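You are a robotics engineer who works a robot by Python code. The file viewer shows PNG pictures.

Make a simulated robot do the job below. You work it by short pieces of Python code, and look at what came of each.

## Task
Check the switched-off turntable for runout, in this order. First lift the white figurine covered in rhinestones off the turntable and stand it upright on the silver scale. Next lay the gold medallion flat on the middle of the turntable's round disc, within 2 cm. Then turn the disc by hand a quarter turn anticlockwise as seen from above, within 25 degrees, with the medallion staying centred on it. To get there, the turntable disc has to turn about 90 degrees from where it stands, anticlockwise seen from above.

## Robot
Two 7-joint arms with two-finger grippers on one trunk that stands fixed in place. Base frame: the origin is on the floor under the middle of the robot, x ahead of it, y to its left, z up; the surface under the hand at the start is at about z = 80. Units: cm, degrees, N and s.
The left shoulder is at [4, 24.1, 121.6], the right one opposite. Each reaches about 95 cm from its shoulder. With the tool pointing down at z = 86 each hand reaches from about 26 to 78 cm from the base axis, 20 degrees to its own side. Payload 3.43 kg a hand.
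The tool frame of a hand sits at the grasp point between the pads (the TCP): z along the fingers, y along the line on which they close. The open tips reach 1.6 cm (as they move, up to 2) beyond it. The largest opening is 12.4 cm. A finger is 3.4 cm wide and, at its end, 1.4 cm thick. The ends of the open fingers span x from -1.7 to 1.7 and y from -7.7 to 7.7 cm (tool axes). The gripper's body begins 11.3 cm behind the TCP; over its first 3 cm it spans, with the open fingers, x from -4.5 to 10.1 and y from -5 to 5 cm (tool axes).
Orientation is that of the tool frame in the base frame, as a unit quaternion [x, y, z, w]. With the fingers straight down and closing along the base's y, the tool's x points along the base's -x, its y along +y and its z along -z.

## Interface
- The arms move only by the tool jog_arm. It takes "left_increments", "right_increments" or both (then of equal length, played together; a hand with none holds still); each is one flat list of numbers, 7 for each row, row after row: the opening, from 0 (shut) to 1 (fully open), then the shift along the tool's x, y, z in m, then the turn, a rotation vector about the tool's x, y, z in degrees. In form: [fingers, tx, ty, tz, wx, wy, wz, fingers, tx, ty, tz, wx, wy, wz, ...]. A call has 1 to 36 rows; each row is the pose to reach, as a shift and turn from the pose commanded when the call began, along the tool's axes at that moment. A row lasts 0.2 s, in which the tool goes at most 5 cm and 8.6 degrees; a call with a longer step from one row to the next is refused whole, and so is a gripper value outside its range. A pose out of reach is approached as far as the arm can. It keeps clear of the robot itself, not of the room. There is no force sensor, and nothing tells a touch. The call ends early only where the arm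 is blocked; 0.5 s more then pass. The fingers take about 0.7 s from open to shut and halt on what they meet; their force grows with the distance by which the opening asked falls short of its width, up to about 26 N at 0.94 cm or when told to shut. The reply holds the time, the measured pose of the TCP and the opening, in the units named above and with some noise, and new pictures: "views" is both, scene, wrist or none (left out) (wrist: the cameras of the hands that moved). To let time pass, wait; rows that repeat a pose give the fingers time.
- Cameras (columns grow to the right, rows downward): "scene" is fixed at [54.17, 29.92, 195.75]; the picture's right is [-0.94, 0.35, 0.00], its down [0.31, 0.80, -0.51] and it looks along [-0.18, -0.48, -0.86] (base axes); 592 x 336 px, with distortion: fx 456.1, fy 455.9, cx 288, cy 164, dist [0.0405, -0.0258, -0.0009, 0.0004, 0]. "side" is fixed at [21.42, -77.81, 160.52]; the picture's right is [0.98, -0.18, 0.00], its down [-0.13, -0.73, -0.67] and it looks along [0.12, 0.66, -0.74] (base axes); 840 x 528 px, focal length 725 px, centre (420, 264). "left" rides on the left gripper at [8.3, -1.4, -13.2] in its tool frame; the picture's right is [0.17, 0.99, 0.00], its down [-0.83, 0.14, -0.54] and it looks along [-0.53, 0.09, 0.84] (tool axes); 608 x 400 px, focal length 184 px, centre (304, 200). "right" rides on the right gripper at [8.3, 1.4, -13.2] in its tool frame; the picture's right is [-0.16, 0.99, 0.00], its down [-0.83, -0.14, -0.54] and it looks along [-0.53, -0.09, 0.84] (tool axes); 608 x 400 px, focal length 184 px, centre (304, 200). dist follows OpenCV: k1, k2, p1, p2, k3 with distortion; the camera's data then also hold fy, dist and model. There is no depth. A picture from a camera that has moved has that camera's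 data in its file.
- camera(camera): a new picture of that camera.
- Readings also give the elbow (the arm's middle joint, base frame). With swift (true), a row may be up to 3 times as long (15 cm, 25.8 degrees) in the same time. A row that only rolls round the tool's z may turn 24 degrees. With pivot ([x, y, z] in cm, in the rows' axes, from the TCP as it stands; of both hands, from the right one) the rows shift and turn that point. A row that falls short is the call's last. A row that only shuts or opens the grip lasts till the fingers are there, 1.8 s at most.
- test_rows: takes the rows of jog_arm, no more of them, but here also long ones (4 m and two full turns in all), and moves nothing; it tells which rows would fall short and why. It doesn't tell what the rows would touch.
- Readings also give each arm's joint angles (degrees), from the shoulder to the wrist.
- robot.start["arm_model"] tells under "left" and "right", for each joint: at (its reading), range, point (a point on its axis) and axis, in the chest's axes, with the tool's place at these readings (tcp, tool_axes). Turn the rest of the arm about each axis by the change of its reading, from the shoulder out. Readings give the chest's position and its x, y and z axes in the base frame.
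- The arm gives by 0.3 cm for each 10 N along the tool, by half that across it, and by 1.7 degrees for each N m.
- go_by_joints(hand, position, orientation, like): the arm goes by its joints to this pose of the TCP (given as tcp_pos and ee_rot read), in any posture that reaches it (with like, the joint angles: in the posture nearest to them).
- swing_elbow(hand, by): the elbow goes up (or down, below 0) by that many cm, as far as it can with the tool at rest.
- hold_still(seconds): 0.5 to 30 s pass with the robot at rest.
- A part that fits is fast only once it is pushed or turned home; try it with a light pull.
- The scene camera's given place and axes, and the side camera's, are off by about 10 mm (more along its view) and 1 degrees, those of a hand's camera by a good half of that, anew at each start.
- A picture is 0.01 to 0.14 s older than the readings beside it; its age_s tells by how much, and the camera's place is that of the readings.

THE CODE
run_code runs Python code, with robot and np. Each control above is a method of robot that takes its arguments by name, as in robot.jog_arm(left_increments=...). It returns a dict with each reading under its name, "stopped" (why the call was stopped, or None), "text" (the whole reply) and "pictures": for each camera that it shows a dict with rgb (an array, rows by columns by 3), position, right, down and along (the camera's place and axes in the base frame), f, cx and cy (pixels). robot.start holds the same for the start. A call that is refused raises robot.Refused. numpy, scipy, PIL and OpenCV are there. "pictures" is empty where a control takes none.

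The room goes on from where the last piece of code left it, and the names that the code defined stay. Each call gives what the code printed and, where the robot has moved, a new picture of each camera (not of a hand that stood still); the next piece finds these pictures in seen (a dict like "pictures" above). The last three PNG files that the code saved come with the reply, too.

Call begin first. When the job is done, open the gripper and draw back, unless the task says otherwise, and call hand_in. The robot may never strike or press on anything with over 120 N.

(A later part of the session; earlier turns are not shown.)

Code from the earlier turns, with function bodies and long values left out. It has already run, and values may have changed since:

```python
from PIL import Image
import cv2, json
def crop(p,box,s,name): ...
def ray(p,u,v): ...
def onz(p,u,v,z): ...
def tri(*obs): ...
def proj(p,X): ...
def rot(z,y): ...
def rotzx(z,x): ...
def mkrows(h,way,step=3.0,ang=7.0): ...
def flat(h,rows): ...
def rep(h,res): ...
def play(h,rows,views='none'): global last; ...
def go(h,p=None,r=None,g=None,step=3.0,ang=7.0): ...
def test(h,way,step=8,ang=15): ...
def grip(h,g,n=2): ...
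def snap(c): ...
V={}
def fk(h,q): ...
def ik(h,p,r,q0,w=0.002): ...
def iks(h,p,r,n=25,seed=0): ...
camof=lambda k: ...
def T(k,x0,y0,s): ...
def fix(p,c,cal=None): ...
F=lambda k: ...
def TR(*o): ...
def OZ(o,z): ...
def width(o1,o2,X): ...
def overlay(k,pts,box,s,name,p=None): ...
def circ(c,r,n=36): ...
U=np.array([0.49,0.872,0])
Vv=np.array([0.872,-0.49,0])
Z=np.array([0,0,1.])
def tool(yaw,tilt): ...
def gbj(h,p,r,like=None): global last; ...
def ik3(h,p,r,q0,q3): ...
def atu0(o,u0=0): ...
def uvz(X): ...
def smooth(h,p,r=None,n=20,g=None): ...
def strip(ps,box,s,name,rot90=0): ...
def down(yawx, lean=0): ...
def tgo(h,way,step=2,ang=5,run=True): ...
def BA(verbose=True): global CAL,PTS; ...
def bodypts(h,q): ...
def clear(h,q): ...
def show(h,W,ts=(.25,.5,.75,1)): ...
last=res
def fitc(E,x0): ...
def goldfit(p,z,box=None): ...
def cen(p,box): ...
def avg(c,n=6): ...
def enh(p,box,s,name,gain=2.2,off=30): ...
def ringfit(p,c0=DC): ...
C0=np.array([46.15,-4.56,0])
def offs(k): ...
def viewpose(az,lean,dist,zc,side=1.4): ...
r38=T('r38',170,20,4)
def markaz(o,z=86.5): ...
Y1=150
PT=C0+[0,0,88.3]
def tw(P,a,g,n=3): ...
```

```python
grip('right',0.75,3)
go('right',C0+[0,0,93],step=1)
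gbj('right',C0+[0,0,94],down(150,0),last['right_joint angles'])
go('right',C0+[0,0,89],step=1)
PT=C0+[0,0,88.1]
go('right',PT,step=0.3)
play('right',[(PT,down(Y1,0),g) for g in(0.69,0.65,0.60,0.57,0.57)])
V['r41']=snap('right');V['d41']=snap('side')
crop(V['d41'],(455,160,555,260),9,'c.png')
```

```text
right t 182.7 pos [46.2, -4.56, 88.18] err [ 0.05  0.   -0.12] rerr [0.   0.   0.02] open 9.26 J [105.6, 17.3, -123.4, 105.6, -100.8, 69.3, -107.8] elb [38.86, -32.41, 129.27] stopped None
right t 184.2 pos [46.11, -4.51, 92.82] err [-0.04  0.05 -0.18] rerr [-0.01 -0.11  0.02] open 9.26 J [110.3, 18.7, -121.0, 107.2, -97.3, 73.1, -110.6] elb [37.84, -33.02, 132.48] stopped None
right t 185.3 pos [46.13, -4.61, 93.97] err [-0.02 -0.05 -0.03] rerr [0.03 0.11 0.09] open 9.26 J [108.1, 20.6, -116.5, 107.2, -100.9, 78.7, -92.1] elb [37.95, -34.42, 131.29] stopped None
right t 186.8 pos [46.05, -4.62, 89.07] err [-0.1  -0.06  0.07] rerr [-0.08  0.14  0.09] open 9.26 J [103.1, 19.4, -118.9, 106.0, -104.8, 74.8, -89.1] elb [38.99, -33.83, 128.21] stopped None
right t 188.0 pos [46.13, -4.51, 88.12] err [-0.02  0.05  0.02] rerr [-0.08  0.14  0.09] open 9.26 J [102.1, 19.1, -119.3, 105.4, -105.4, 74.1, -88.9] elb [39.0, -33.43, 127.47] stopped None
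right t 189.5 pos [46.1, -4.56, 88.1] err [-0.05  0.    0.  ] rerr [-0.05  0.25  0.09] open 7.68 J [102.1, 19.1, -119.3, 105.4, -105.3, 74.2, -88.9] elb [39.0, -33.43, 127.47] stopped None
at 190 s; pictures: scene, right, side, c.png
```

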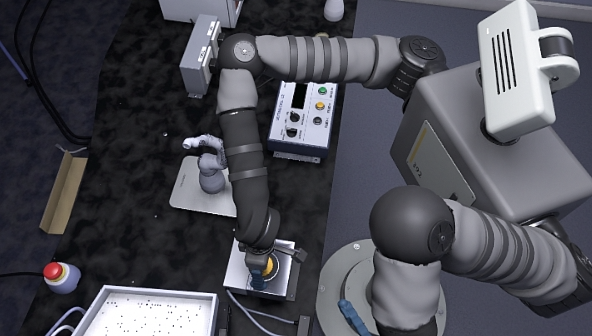

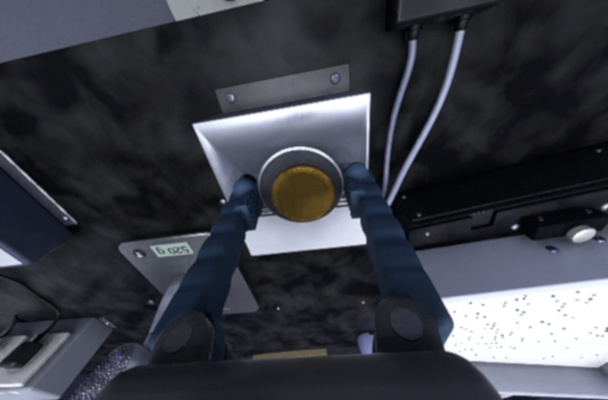

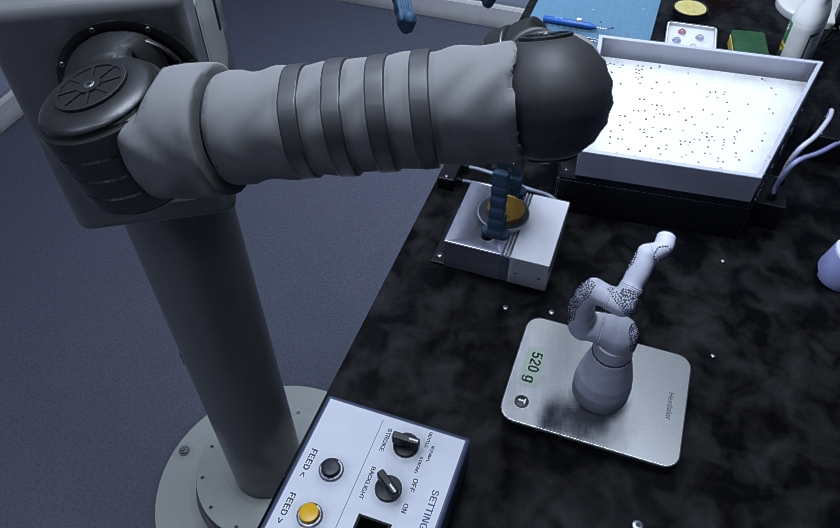

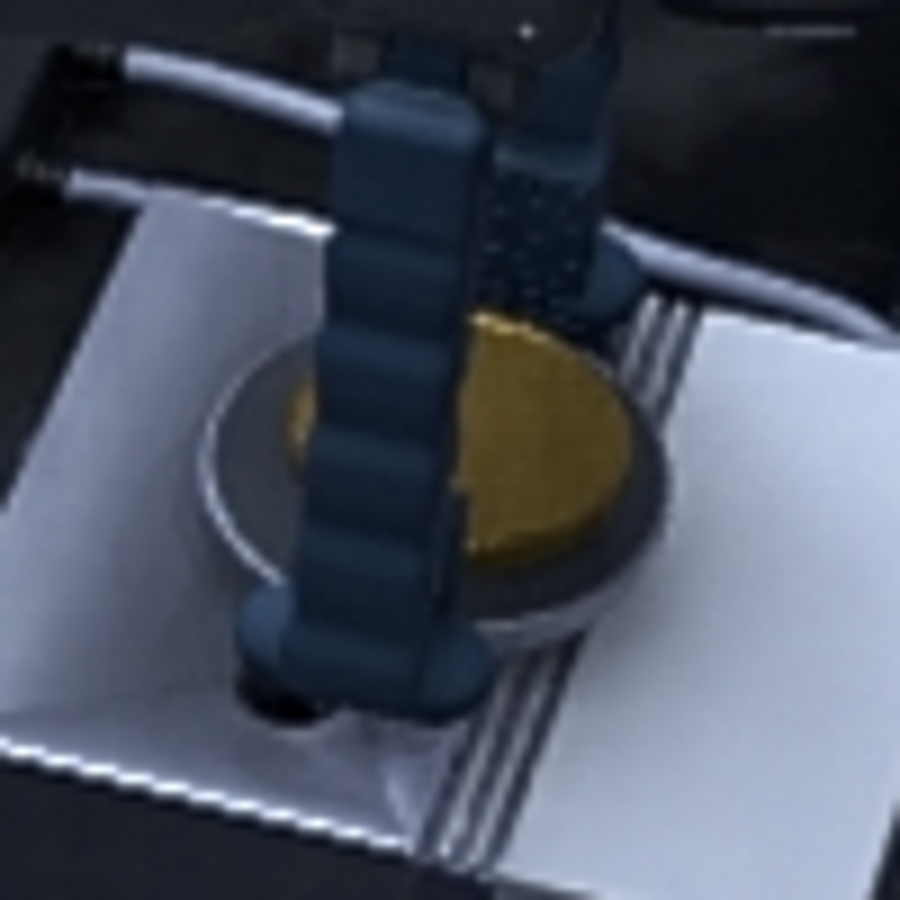

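```python
for a in(-1,-2,-3,-4,-2,0,1,2,3,4,2,0):
    print(a,end=' ');tw(PT,Y1+a,0.57)
```

```text
-1 right t 190.2 pos [46.1, -4.56, 88.1] err [-0.05  0.    0.  ] rerr [-0.05  0.25  1.09] open 7.68 J [102.1, 19.1, -119.3, 105.4, -105.4, 74.2, -88.9] elb [39.0, -33.43, 127.47] stopped None
-2 right t 190.9 pos [46.09, -4.55, 88.1] err [-0.06  0.01  0.  ] rerr [-0.05  0.25  1.51] open 7.68 J [102.1, 19.1, -119.3, 105.5, -105.4, 74.2, -88.1] elb [39.0, -33.43, 127.47] stopped None
-3 right t 191.6 pos [46.2, -4.64, 88.07] err [ 0.05 -0.08 -0.03] rerr [-0.04  0.25  1.31] open 7.68 J [102.0, 19.2, -119.2, 105.3, -105.4, 74.3, -87.1] elb [39.24, -33.44, 127.4] stopped None
-4 right t 192.3 pos [46.18, -4.64, 88.07] err [ 0.03 -0.08 -0.03] rerr [-0.04  0.25  1.23] open 7.68 J [102.0, 19.2, -119.1, 105.4, -105.5, 74.4, -86.1] elb [38.88, -33.48, 127.36] stopped None
-2 right t 193.0 pos [46.18, -4.64, 88.07] err [ 0.03 -0.08 -0.03] rerr [-0.05  0.25 -0.77] open 7.68 J [102.0, 19.2, -119.1, 105.4, -105.5, 74.4, -86.1] elb [38.88, -33.48, 127.36] stopped None
0 right t 193.7 pos [46.21, -4.66, 88.07] err [ 0.06 -0.1  -0.03] rerr [-0.05  0.25 -1.94] open 7.68 J [102.0, 19.2, -119.2, 105.3, -105.4, 74.4, -87.0] elb [38.88, -33.8, 127.38] stopped None
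1 right t 194.4 pos [46.15, -4.6, 88.07] err [ 0.   -0.04 -0.03] rerr [-0.05  0.25 -1.27] open 7.68 J [102.1, 19.1, -119.3, 105.5, -105.4, 74.2, -88.5] elb [39.38, -33.66, 127.2] stopped None
2 right t 195.1 pos [46.16, -4.61, 88.07] err [ 0.01 -0.05 -0.03] rerr [-0.17  0.28 -1.43] open 7.68 J [102.2, 19.1, -119.3, 105.4, -105.3, 74.1, -89.3] elb [38.94, -33.76, 127.68] stopped None
3 right t 195.8 pos [46.15, -4.6, 88.07] err [ 0.   -0.04 -0.03] rerr [-0.08  0.14 -1.49] open 7.68 J [102.2, 19.0, -119.4, 105.4, -105.2, 74.1, -90.4] elb [39.26, -33.65, 127.51] stopped None
4 right t 196.5 pos [46.18, -4.62, 88.07] err [ 0.03 -0.06 -0.03] rerr [-0.06  0.25 -0.96] open 7.68 J [102.3, 19.0, -119.5, 105.3, -105.0, 74.0, -92.0] elb [39.26, -33.65, 127.51] stopped None
2 right t 197.2 pos [46.19, -4.62, 88.07] err [ 0.04 -0.06 -0.03] rerr [-0.06  0.25  1.04] open 7.68 J [102.3, 19.0, -119.5, 105.3, -105.0, 74.0, -92.0] elb [39.26, -33.65, 127.51] stopped None
0 right t 197.9 pos [46.17, -4.62, 88.07] err [ 0.02 -0.06 -0.03] rerr [-0.08  0.14  1.87] open 7.68 J [102.2, 19.1, -119.4, 105.3, -105.1, 74.1, -90.7] elb [39.26, -33.65, 127.51] stopped None
at 198 s; pictures: scene, side
```

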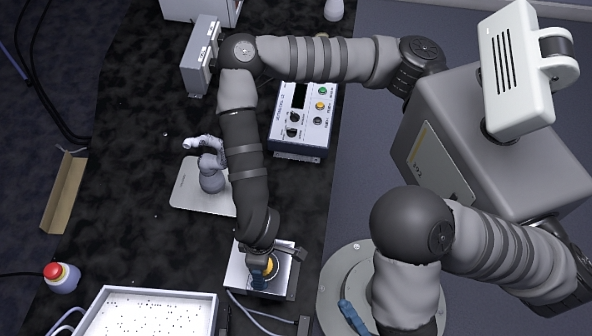

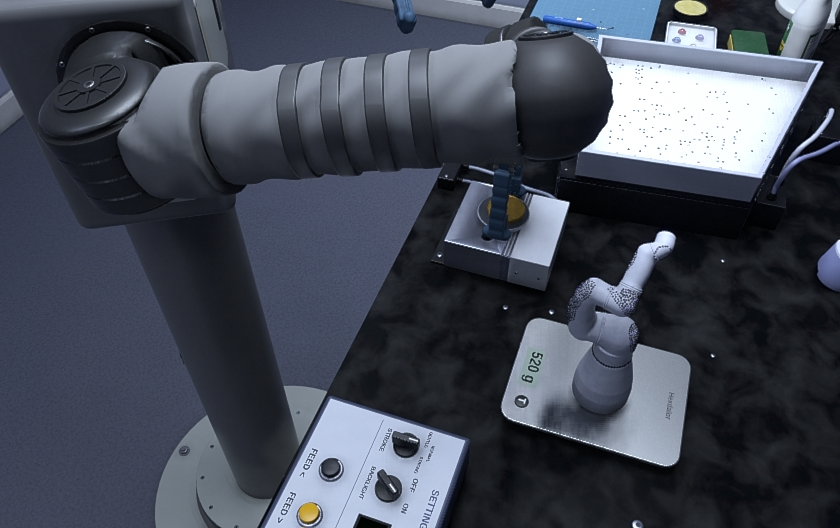

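```python
play('right',[(PT,down(Y1+1.8,0),g) for g in(0.57,0.57,0.65,0.75,0.75)])
go('right',C0+[0,0,92],step=1)
pV,rV=viewpose(175,48,10,94)
tgo('right',[(C0+[0,0,96],down(175,20),0.9),(pV,rV,None)],ang=5)
V['r42']=avg('right',4)
strip([V['r38'],V['r42']],(220,10,390,160),4,'a.png')
```

```text
right t 199.8 pos [46.17, -4.62, 88.07] err [ 0.02 -0.06 -0.03] rerr [-0.08  0.14 -0.04] open 9.25 J [102.2, 19.1, -119.4, 105.3, -105.1, 74.1, -90.7] elb [39.26, -33.65, 127.51] stopped None
right t 201.2 pos [46.19, -4.55, 92.0] err [0.04 0.01 0.  ] rerr [ 0.03  0.11 -0.04] open 9.25 J [106.1, 20.1, -117.5, 106.6, -102.2, 77.1, -92.8] elb [38.52, -34.09, 129.96] stopped None
right t 204.4 pos [51.32, -6.34, 91.26] err [-0.05  0.08 -0.08] rerr [-0.07 -0.05  0.08] open 11.15 J [114.7, 2.8, -140.8, 125.7, -164.0, 84.4, -57.6] elb [38.32, -23.77, 134.57] stopped None
at 205 s; pictures: scene, right, side, a.png
```

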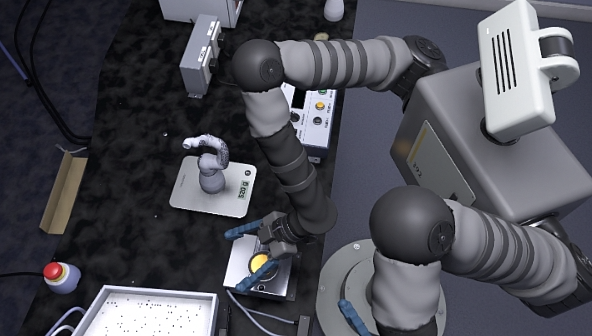

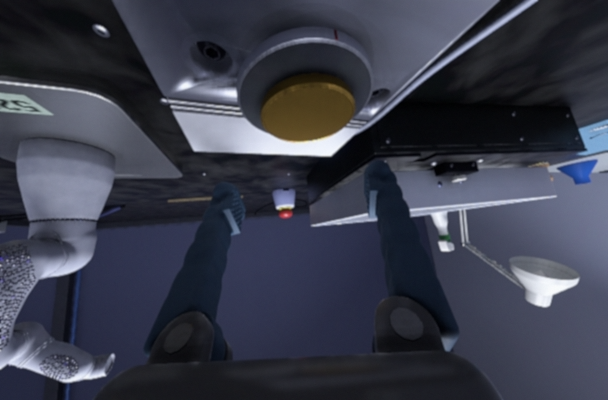

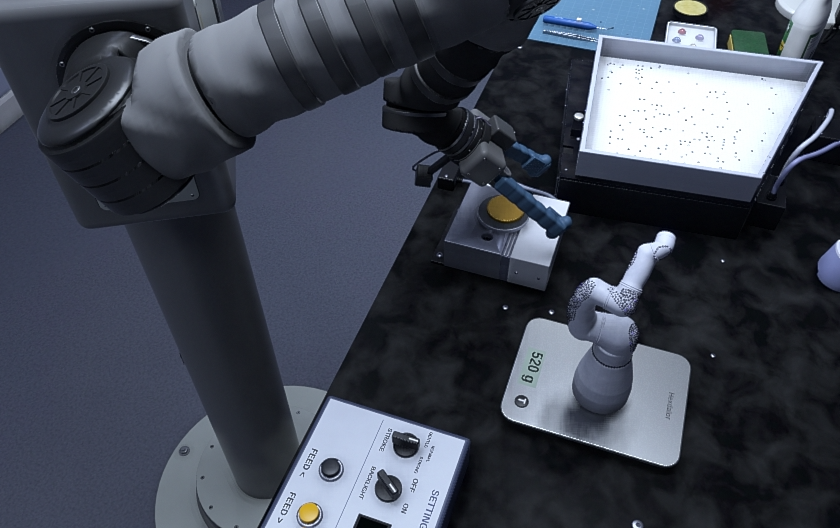

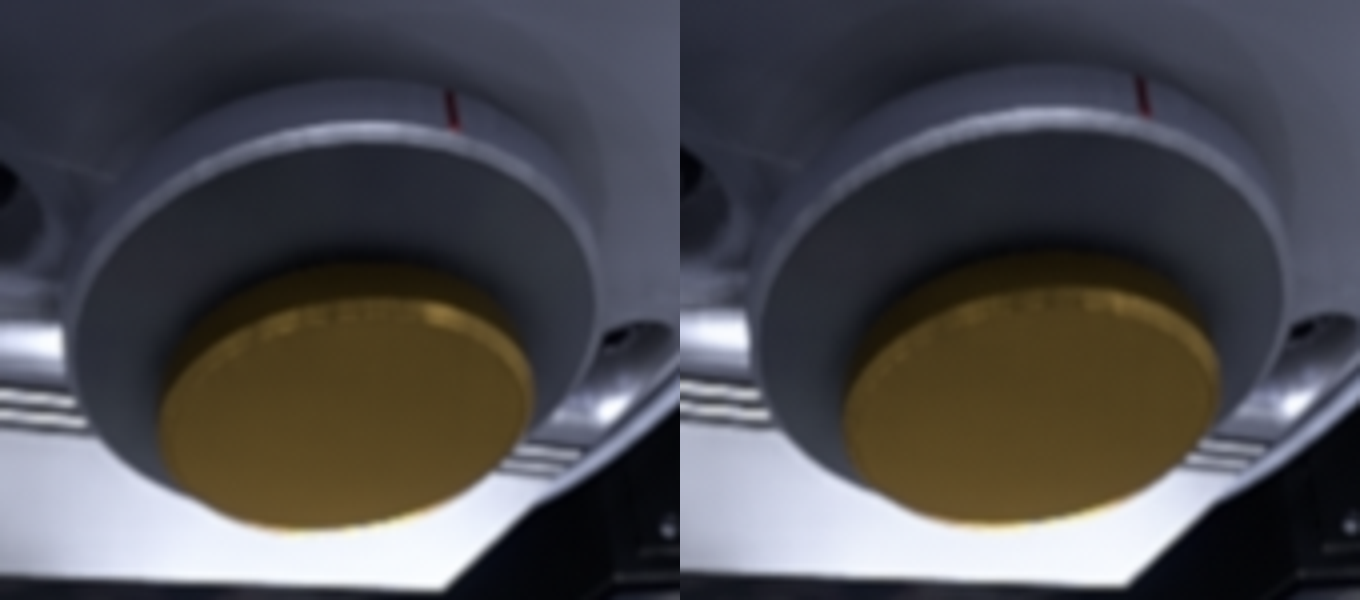

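```python
CC=np.array([46.1,-4.57,0])
GO=0.62;half=GO*12.39/2
def fpose(az,z,rin=2.62):
    # the tool's -y finger stands at azimuth az, its inner face rin from the centre
    e=np.array([np.cos(np.radians(az)),np.sin(np.radians(az)),0])
    return CC+e*(rin-half)+[0,0,z],down(az-90,0)
p_,r_=fpose(180,90.2);print(p_,r_.apply([0,-1,0]))
tgo('right',[(C0+[0,0,96],down(170,15),GO),(C0+[0,0,94],down(120,0),GO),(p_+[0,0,2],r_,GO),(p_,r_,GO)],ang=7)
V['r43']=avg('right',2);V['d43']=avg('side',2);offs('r43')
crop(V['r43'],(230,120,370,260),6,'a.png');crop(V['d43'],(455,160,555,260),9,'c.png')
```

```text
[47.32 -4.57 90.2 ] [-1.  0.  0.]
right t 209.2 pos [47.33, -4.58, 90.2] err [ 0.01 -0.01  0.  ] rerr [-0.24 -0.08  0.16] open 7.63 J [104.8, 18.9, -119.4, 104.0, -102.2, 74.8, -31.6] elb [38.71, -33.37, 129.47] stopped None
r43 offset [ 0.27 -0.04] az -8 r 0.28
at 209 s; pictures: scene, right, side, a.png, c.png
```

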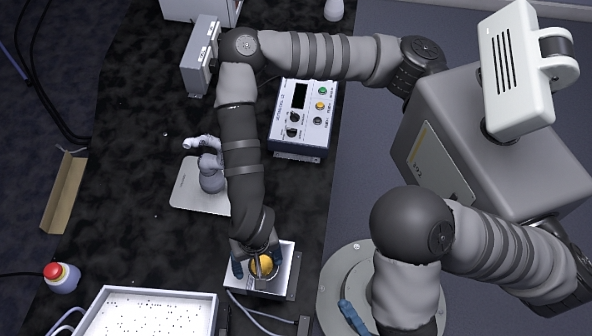

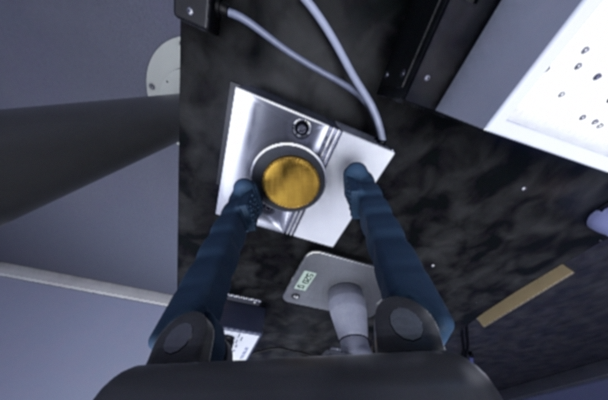

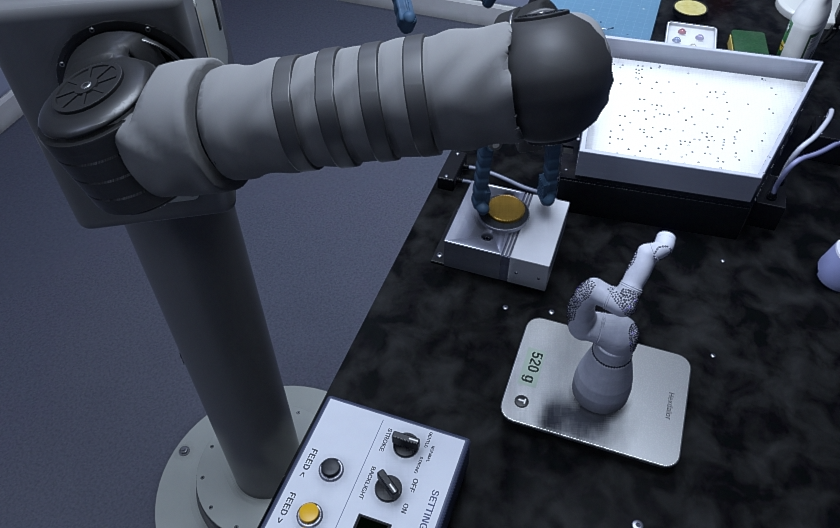

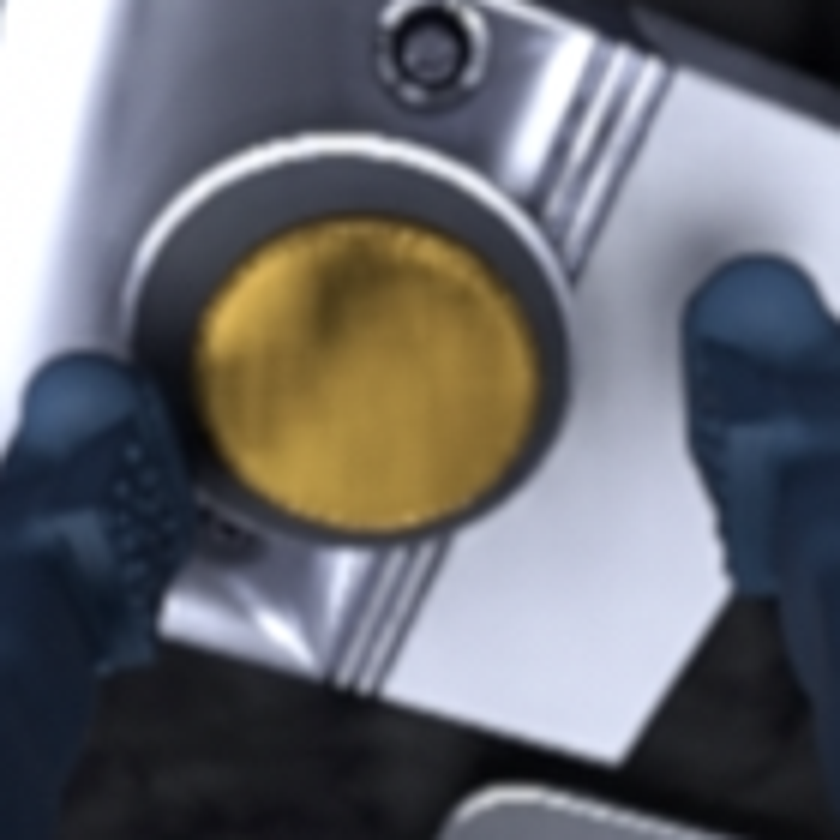

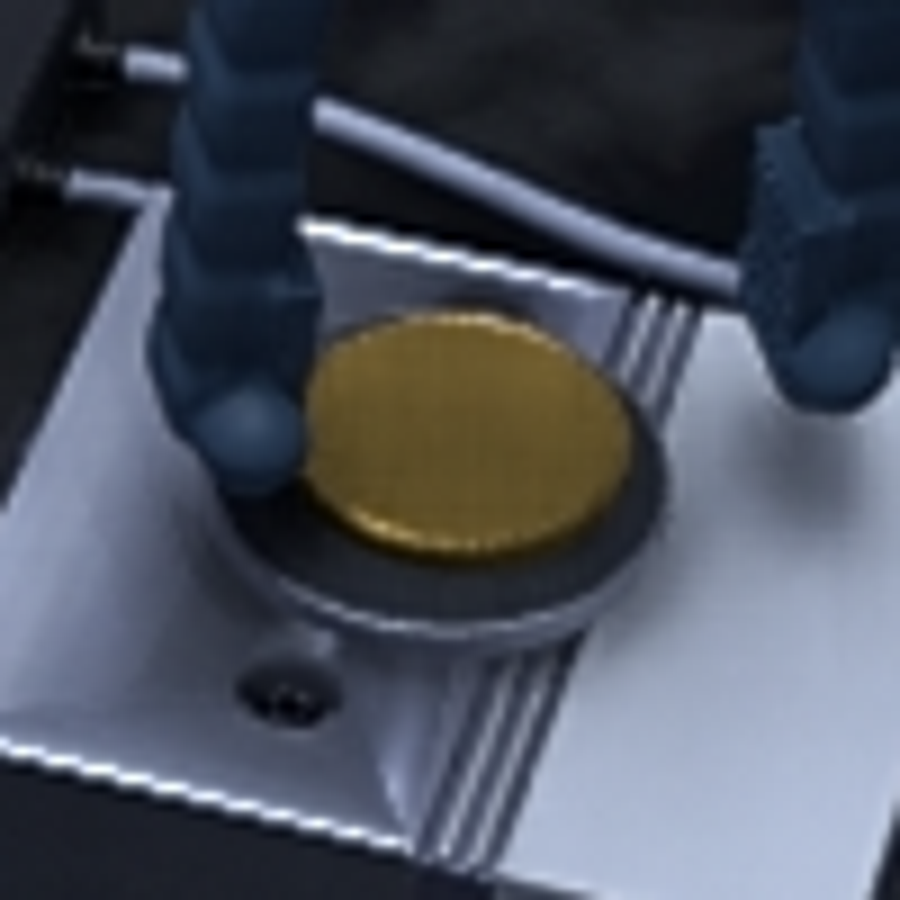

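```python
for z in(89.6,89.2,88.95,88.75,88.55):
    p_,r_=fpose(180,z,2.66);play('right',[(p_,r_,GO)]*2)
V['r44']=avg('right',2);V['d44']=avg('side',2);offs('r44')
def arc(a0,a1,z,da=2.5,rin=2.66):
    n=int(np.ceil(abs(a1-a0)/da));return play('right',[(*fpose(a,z,rin),GO) for a in np.linspace(a0,a1,n+1)[1:]])
arc(180,210,88.55)
V['r45']=avg('right',2);V['d45']=avg('side',2);offs('r45')
strip([V['r44'],V['r45']],(230,130,350,240),5,'a.png');strip([V['d44'],V['d45']],(465,180,540,245),8,'c.png')
```

```text
right t 209.8 pos [47.33, -4.65, 89.48] err [ 0.05 -0.08 -0.12] rerr [-0.24 -0.08  0.16] open 7.63 J [104.2, 18.7, -119.6, 103.8, -102.7, 74.3, -31.3] elb [38.84, -33.31, 128.88] stopped None
right t 210.4 pos [47.33, -4.6, 89.16] err [ 0.05 -0.03 -0.04] rerr [-0.16 -0.16  0.16] open 7.63 J [103.8, 18.7, -119.8, 103.7, -103.0, 74.0, -31.0] elb [39.23, -33.26, 128.52] stopped None
right t 211.0 pos [47.24, -4.54, 88.96] err [-0.04  0.03  0.01] rerr [-0.16 -0.16  0.16] open 7.63 J [103.6, 18.6, -119.9, 103.8, -103.2, 73.8, -30.7] elb [38.83, -33.24, 128.68] stopped None
right t 211.4 pos [47.18, -4.46, 88.92] err [-0.1   0.11  0.17] rerr [-0.16 -0.16  0.16] open 7.7 J [103.5, 18.6, -119.9, 103.7, -103.2, 73.8, -30.8] elb [38.89, -33.19, 128.32] stopped None
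right t 211.9 pos [47.21, -4.46, 88.89] err [-0.07  0.11  0.34] rerr [-0.16  0.16  0.16] open 7.73 J [103.4, 18.6, -119.9, 103.4, -102.9, 73.9, -31.3] elb [38.89, -33.19, 128.32] stopped None
r44 offset [ 0.24 -0.04] az -10 r 0.24
right t 214.7 pos [46.97, -3.85, 88.8] err [-0.15  0.13  0.25] rerr [-0.03  0.41 -0.41] open 7.69 J [104.3, 17.0, -121.0, 103.0, -101.0, 72.4, -59.8] elb [38.86, -32.18, 128.74] stopped None
r45 offset [ 0.42 -0.2 ] az -25 r 0.46
at 215 s; pictures: scene, right, side, a.png, c.png
```

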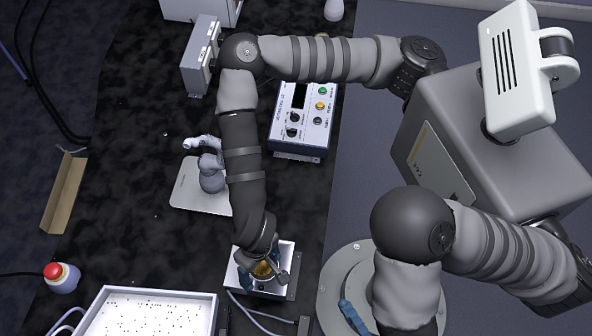

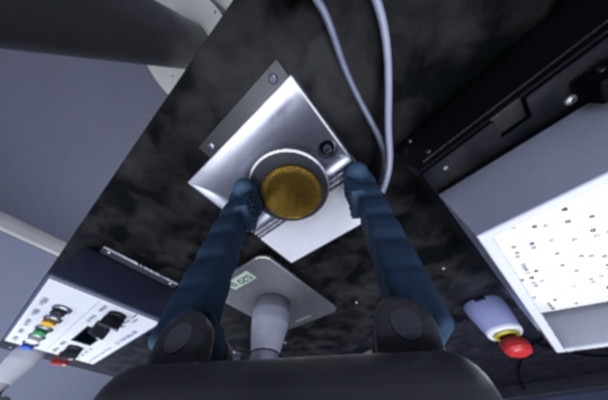

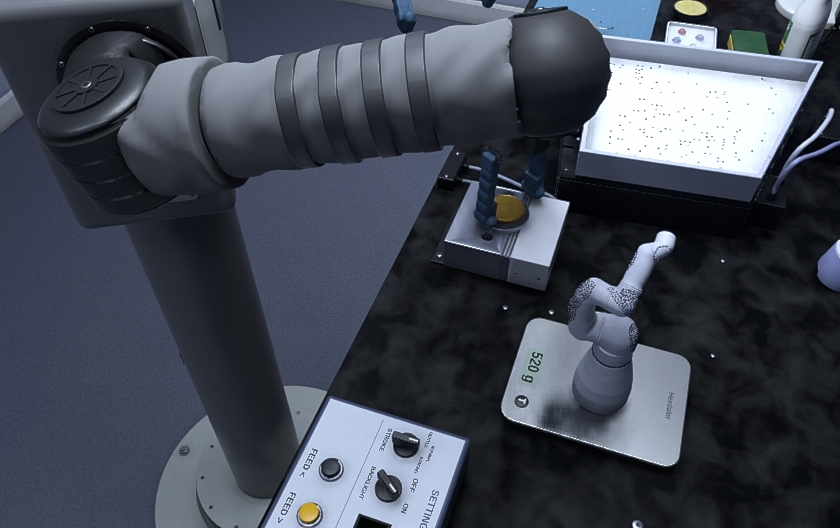

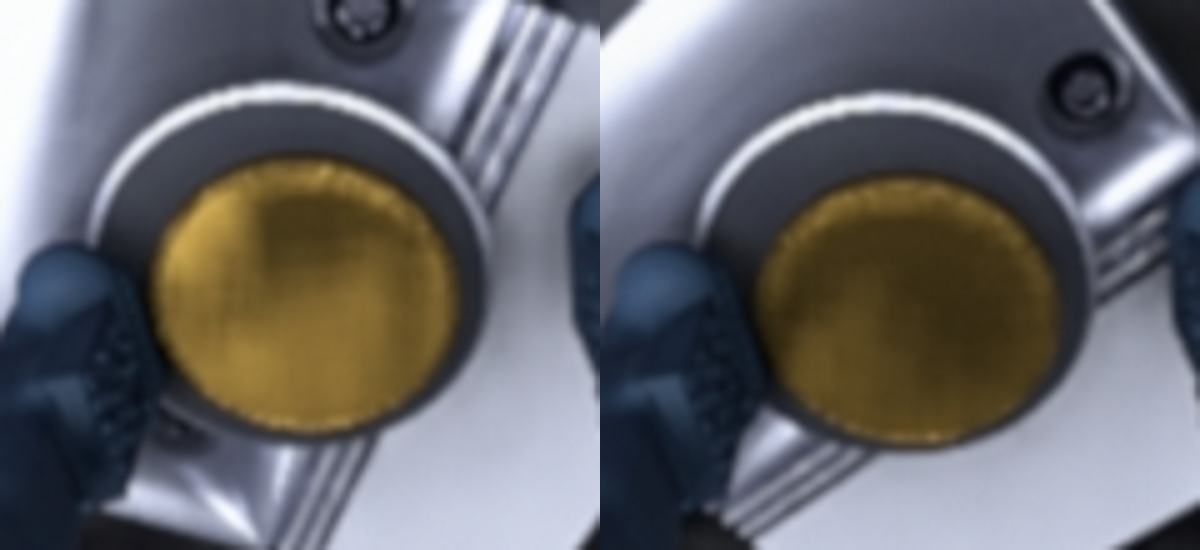

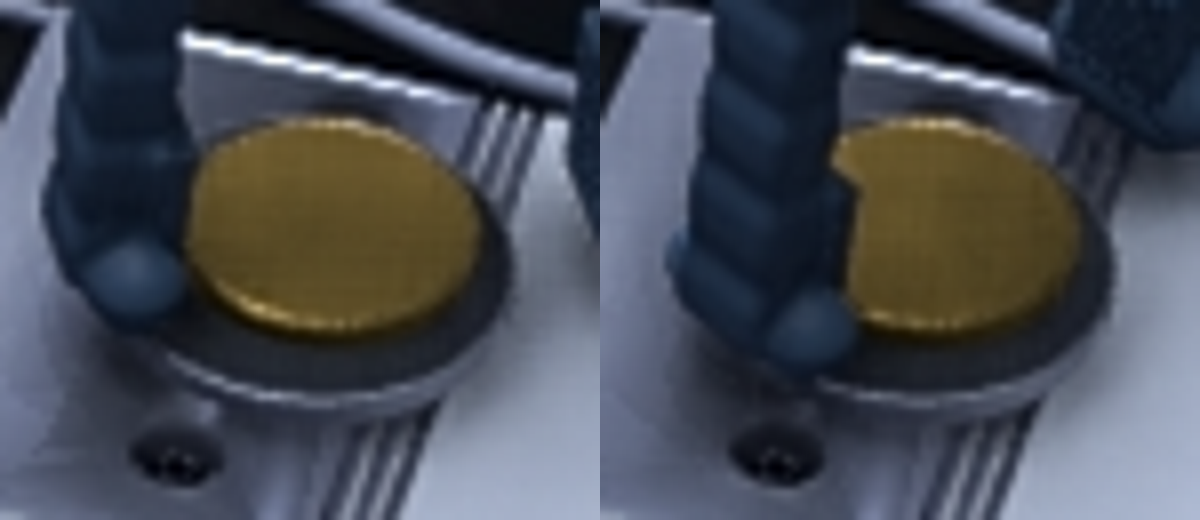

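```python
p_,r_=fpose(210,92,2.66);go('right',p_,r_,step=1)
# label on the -v face
Lb=np.array([39.9,-2.0,83.0])
def camto(cam,az,lean):
    r=down(az,lean);return np.array(cam,float)-r.apply([8.3,1.4,-13.2]),r
for cam,az,ln in((Lb-9*Vv+[0,0,9],155,45),(Lb-9*Vv+[0,0,12],155,35)):
    p_,r_=camto(cam,az,ln);print(p_,[ (p_+r_.apply([1.7,y,2])).round(1) for y in(-6,6)])
    tgo('right',[(C0+[0,0,96],down(150,15),0.9),(p_,r_,None)],ang=5,run=False)
```

```text
right t 216.1 pos [47.09, -4.02, 92.0] err [-0.03 -0.04  0.  ] rerr [ 0.26 -0.02 -0.16] open 7.65 J [107.5, 18.2, -119.5, 104.4, -99.2, 74.5, -61.6] elb [38.45, -32.74, 130.49] stopped None
[45.24 -5.28 88.54] [array([ 42.9, -10.8,  85.9]), array([48. ,  0.1, 85.9])]
ok
[44.48 -4.93 88.95] [array([ 41.7, -10.3,  86.3]), array([46.8,  0.6, 86.3])]
ok
at 216 s; pictures: scene, right, side
```

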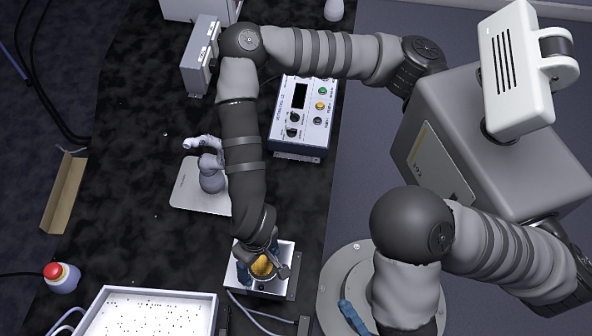

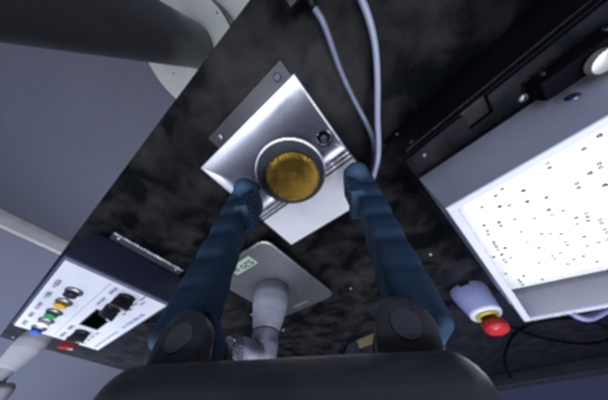

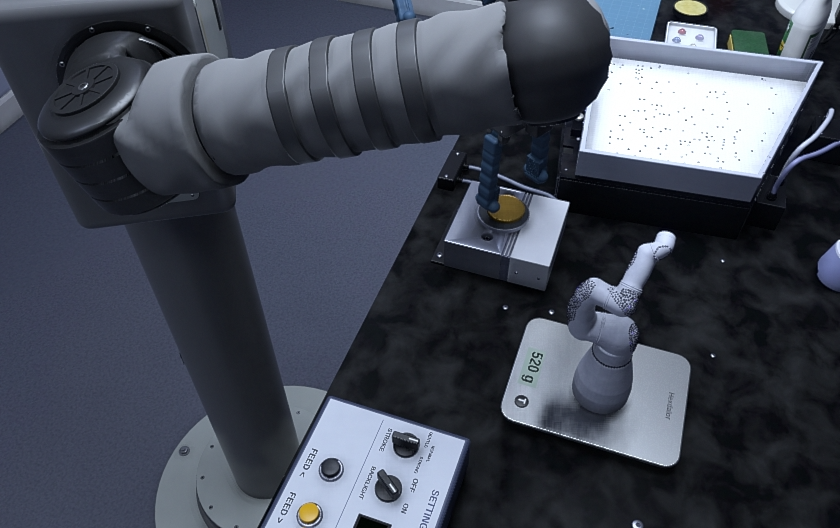

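```python
for cam,az,ln in((Lb-11*Vv+[0,0,10],155,48),(Lb-11*Vv+[0,0,11],155,44)):
    p_,r_=camto(cam,az,ln);print(p_,[ (p_+r_.apply([1.7,y,2])).round(1) for y in(-6,6)])
    if tgo('right',[(C0+[-2,1,96],down(150,15),0.95),(p_,r_,None)],ang=5):break
V['r46']=avg('right',8)
def rectify(p,org,ex,ey,w,h,s):
    xs,ys=np.meshgrid(np.arange(int(w*s))/s,np.arange(int(h*s))/s)
    X=np.array(org)+xs[...,None]*ex+ys[...,None]*ey;d=X-p['position']
    z=d@p['along'];u=p['cx']+p['f']*(d@p['right'])/z-.5;v=p['cy']+p['f']*(d@p['down'])/z-.5
    return cv2.remap(np.asarray(p['rgb']).astype(np.float32),u.astype(np.float32),v.astype(np.float32),cv2.INTER_CUBIC)
im=rectify(F('r46'),PTS['B']+U*1+[0,0,1],-U,-Z,16,8,70)
im=np.clip((im-np.percentile(im,1))/(np.percentile(im[150:400,200:900],99.9)-np.percentile(im,1))*255,0,255).astype(np.uint8);Image.fromarray(im).save('a.png')
```

```text
[43.64 -4.37 90.34] [array([ 41.4, -10. ,  87.7]), array([46.5,  0.9, 87.7])]
right t 219.6 pos [43.71, -4.46, 90.4] err [ 0.07 -0.09  0.06] rerr [ 0.12 -0.01  0.02] open 11.81 J [116.7, -15.7, -136.2, 123.3, -141.0, 93.2, -41.2] elb [35.91, -11.87, 135.07] stopped None
at 221 s; pictures: scene, right, side, a.png
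```

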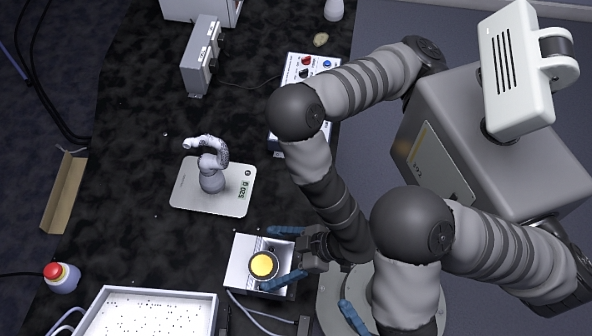

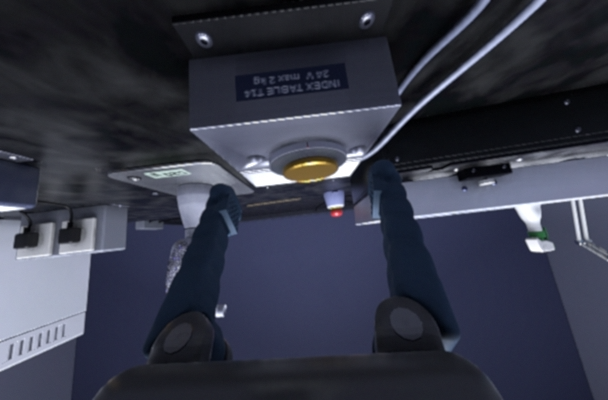

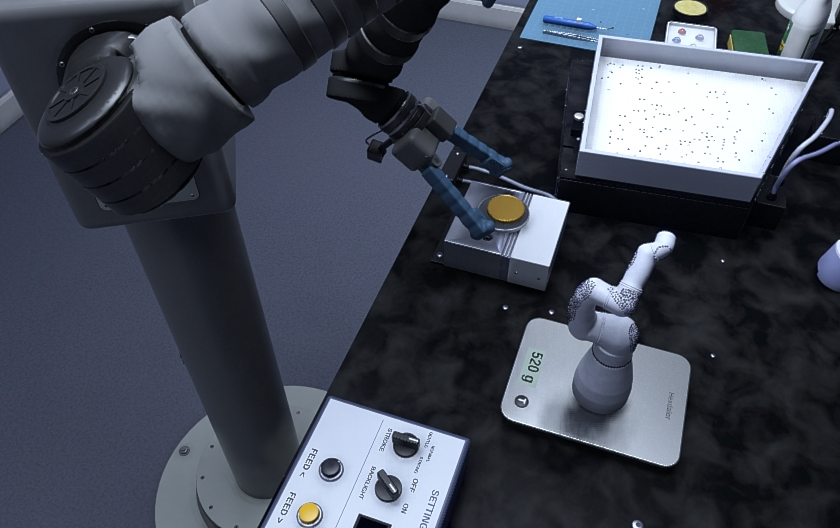

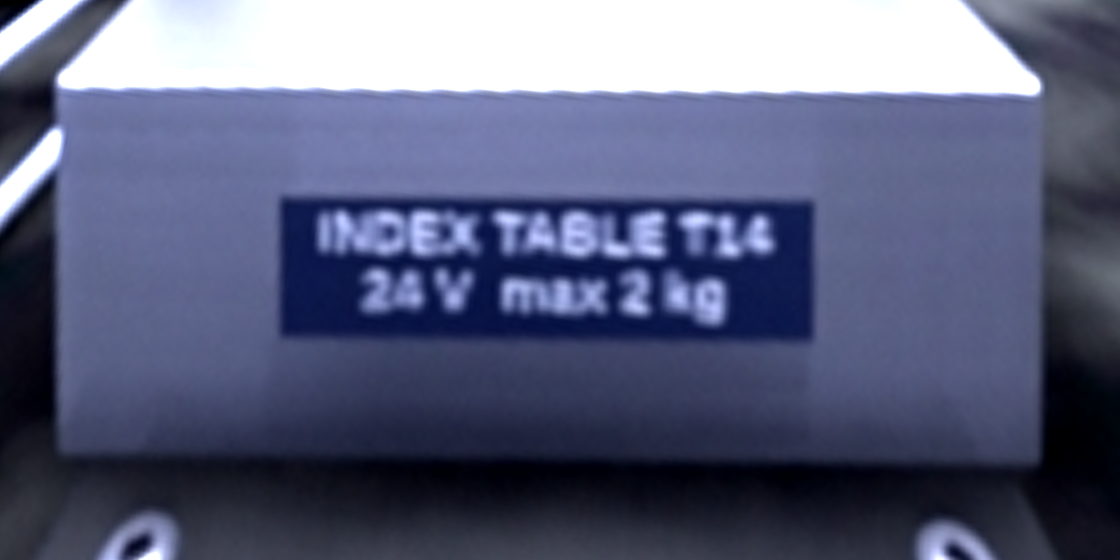

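```python
def markfit(k,lo=0,hi=360,show=None):
    p=F(k);c=ringfit(p,[46.1,-4.57])[0]
    im=np.asarray(p['rgb']).astype(np.float32)
    azs=np.arange(lo,hi,0.25);zs=np.linspace(86.2,86.7,11)
    A,Zs=np.meshgrid(np.radians(azs),zs);X=np.stack([c[0]+3.92*np.cos(A),c[1]+3.92*np.sin(A),Zs],-1);d=X-p['position']
    z=d@p['along'];u=p['cx']+p['f']*(d@p['right'])/z-.5;v=p['cy']+p['f']*(d@p['down'])/z-.5
    s=cv2.remap(im,u.astype(np.float32),v.astype(np.float32),cv2.INTER_CUBIC)
    red=(s[...,0]/(s[...,1]+s[...,2]+1)).mean(0);red-=np.median(red);i=np.argmax(red)
    w=np.clip(red-red[i]*0.4,0,None);w[abs(azs-azs[i])>5]=0
    return round((w*azs).sum()/w.sum(),2),c,round(float(red[i]),3)
for k in('r31','r37','r38','r42','r46'):print(k,markfit(k,125,175))
crop(V['r46'],(250,125,370,195),9,'a.png')
```

```text
r31 (np.float64(150.61), array([46.05, -4.57,  3.69]), 0.022)
r37 (np.float64(149.8), array([46.08, -4.49,  3.69]), 0.018)
r38 (np.float64(149.81), array([45.99, -4.42,  3.73]), 0.238)
r42 (np.float64(150.16), array([45.96, -4.55,  3.71]), 0.168)
r46 (np.float64(150.23), array([45.77, -4.35,  3.68]), 0.016)
at 221 s; pictures: a.png
```

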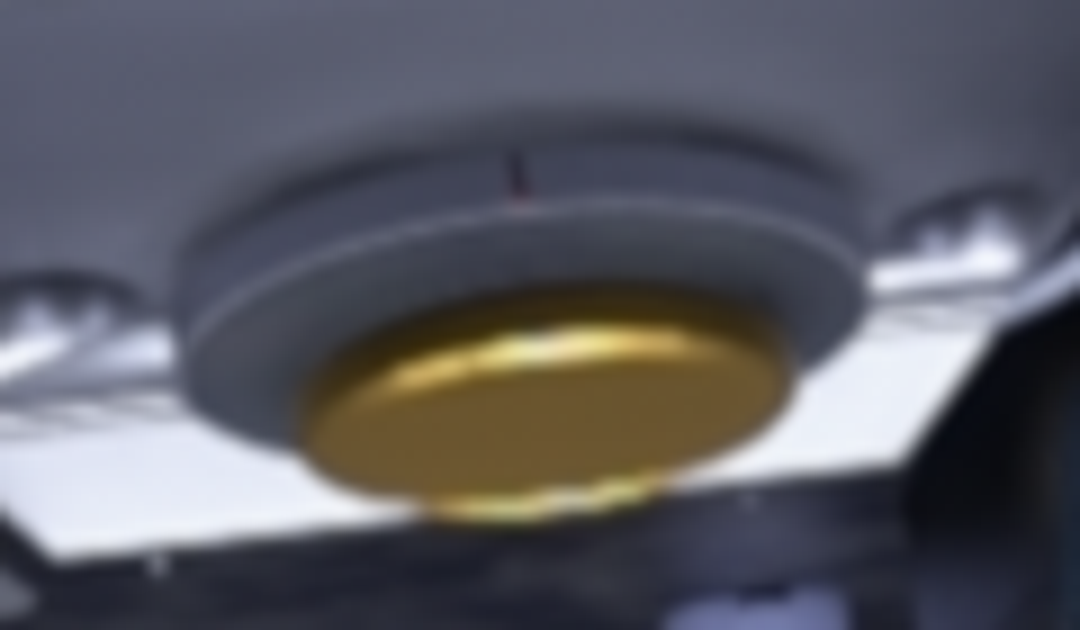

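```python
ok=tgo('right',[(C0+[0,0,98],down(140,10),0.7),([42,-12,104],down(70,0),None),([38,-22,112],down(20,-5),None)],step=2.5,ang=7)
if ok:
    V['d47']=avg('side',2);V['s47']=avg('scene',4);V['r47']=avg('right',2)
    crop(V['s47'],(262,45,348,165),8,'a.png')
    crop(V['r21'],(380,210,520,340),7,'b.png')
```

```text
right t 226.7 pos [37.96, -22.0, 111.97] err [-0.04  0.   -0.03] rerr [ 0.04  0.12 -0.28] open 8.72 J [134.0, 56.0, -112.2, 130.1, -97.1, 101.0, 17.9] elb [21.43, -52.57, 136.7] stopped None
at 227 s; pictures: scene, right, side, a.png, b.png
```

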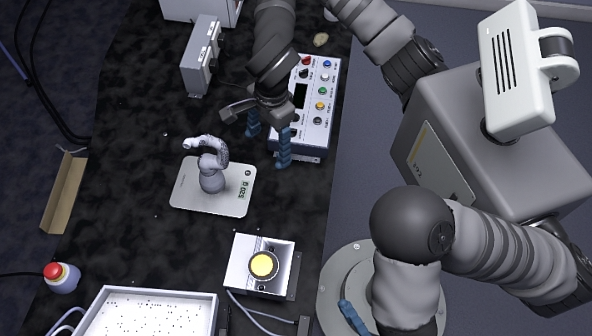

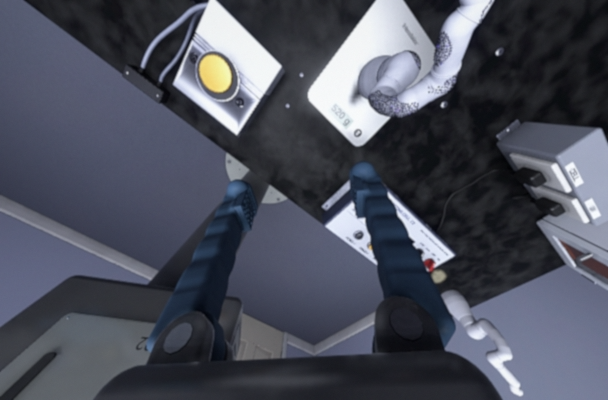

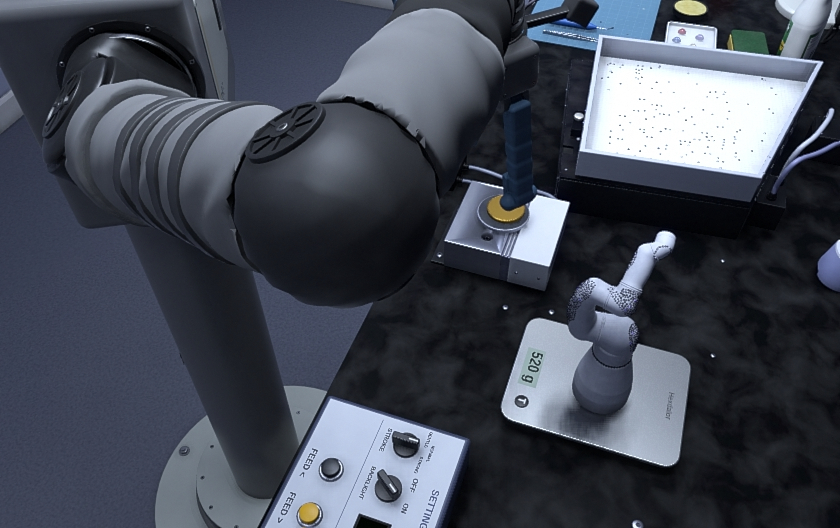

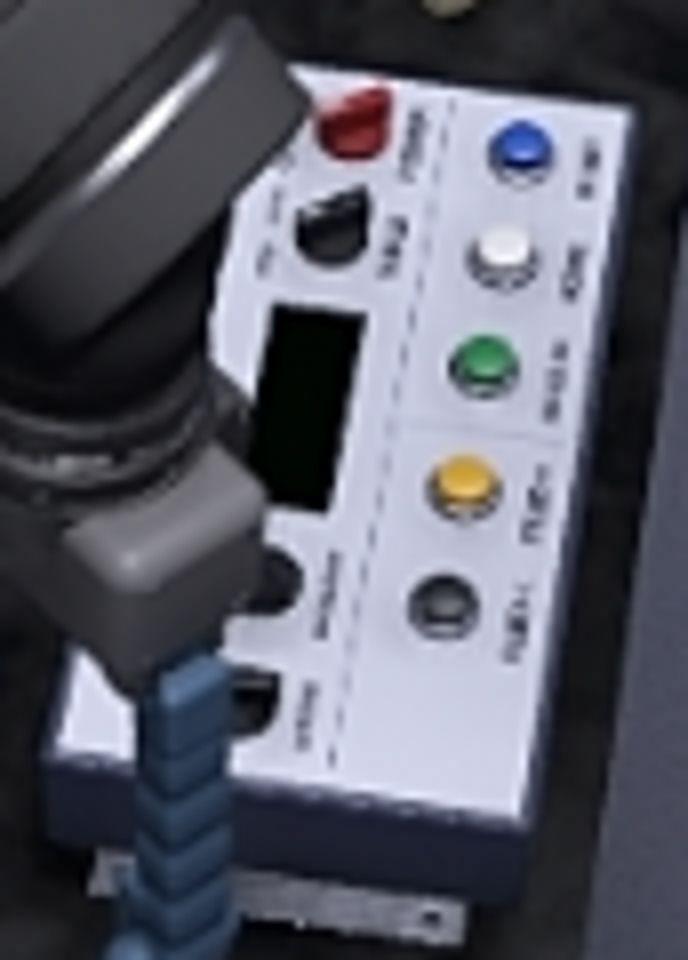

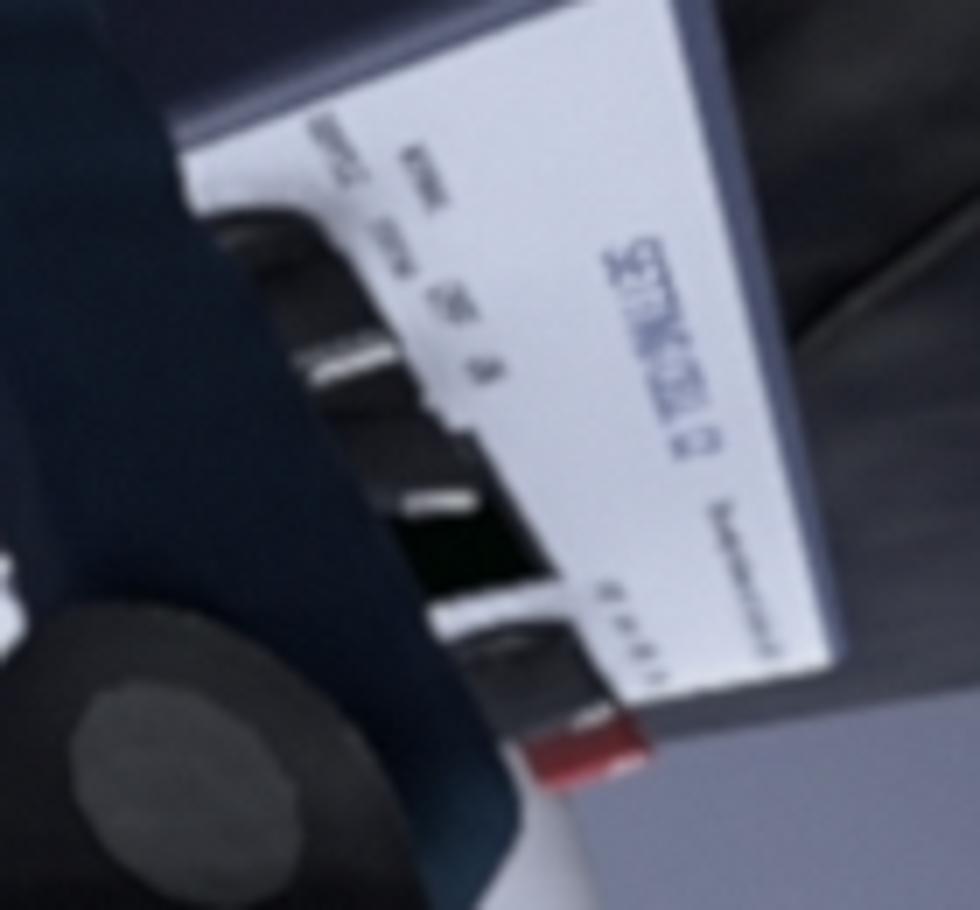

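```python
Y2=110
ok=tgo('right',[([42,-12,104],down(70,0),0.74),(C0+[0,0,95],down(Y2,0),None),(C0+[0,0,89],down(Y2,0),None)],step=2,ang=7)
PT=C0+[0,0,88.02]
go('right',PT,step=0.3)
play('right',[(PT,down(Y2,0),g) for g in(0.68,0.62,0.5,0.3)])
V['d48']=avg('side',2);V['r48']=avg('right',2);offs('r48')
for a in(1,2,3,4,6,8,12):
    print(a,end=' ');tw(PT,Y2+a,0.3,2)
V['d49']=avg('side',2);V['r49']=avg('right',2);offs('r49')
strip([V['d48'],V['d49']],(465,180,540,245),8,'c.png')
```

```text
right t 231.2 pos [46.07, -4.58, 89.06] err [-0.08 -0.02  0.06] rerr [-0.07 -0.09 -0.21] open 9.2 J [102.8, 19.7, -118.4, 106.0, -105.3, 75.2, -48.9] elb [38.72, -33.9, 127.89] stopped None
right t 232.3 pos [46.06, -4.47, 88.07] err [-0.09  0.09  0.05] rerr [ 0.09 -0.07 -0.21] open 9.2 J [101.7, 19.4, -118.9, 105.7, -106.3, 74.4, -48.3] elb [39.1, -33.74, 127.55] stopped None
right t 234.1 pos [46.02, -4.49, 88.06] err [-0.13  0.07  0.04] rerr [ 0.    0.   -0.21] open 7.68 J [101.7, 19.4, -118.9, 105.7, -106.2, 74.5, -48.3] elb [39.1, -33.74, 127.55] stopped None
r48 offset [ 0.31 -0.  ] az -0 r 0.31
1 right t 234.7 pos [46.02, -4.49, 88.06] err [-0.13  0.07  0.04] rerr [ 0.    0.   -1.21] open 7.68 J [101.7, 19.4, -118.9, 105.7, -106.2, 74.5, -48.3] elb [39.1, -33.74, 127.55] stopped None
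2 right t 235.2 pos [46.02, -4.5, 88.06] err [-0.13  0.06  0.04] rerr [ 0.    0.   -2.05] open 7.68 J [101.7, 19.4, -119.0, 105.6, -106.1, 74.5, -48.6] elb [39.1, -33.74, 127.55] stopped None
3 right t 235.7 pos [46.03, -4.51, 88.07] err [-0.12  0.05  0.05] rerr [-0.19  0.13 -2.64] open 7.68 J [101.7, 19.3, -119.0, 105.5, -105.9, 74.6, -49.1] elb [39.1, -33.74, 127.55] stopped None
4 right t 236.2 pos [46.03, -4.48, 88.08] err [-0.12  0.08  0.06] rerr [-0.13  0.22 -2.65] open 7.68 J [101.8, 19.2, -119.0, 105.4, -105.8, 74.6, -50.3] elb [38.89, -33.38, 127.15] stopped None
6 right t 237.1 pos [46.02, -4.45, 88.09] err [-0.13  0.11  0.07] rerr [-0.07  0.32 -1.92] open 7.68 J [101.9, 19.2, -119.1, 105.4, -105.5, 74.3, -53.0] elb [38.85, -33.66, 127.52] stopped None
8 right t 237.9 pos [46.03, -4.47, 88.1] err [-0.12  0.09  0.08] rerr [-0.12  0.47 -1.91] open 7.68 J [102.0, 19.1, -119.3, 105.2, -105.2, 74.3, -55.1] elb [38.85, -33.66, 127.52] stopped None
12 right t 238.6 pos [46.1, -4.52, 88.01] err [-0.05  0.04 -0.01] rerr [-0.09  0.31 -2.67] open 7.68 J [102.2, 19.0, -119.5, 105.4, -105.2, 73.9, -58.0] elb [39.14, -33.67, 127.42] stopped None
r49 offset [0.3 0. ] az 1 r 0.30
at 239 s; pictures: scene, right, side, c.png
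```

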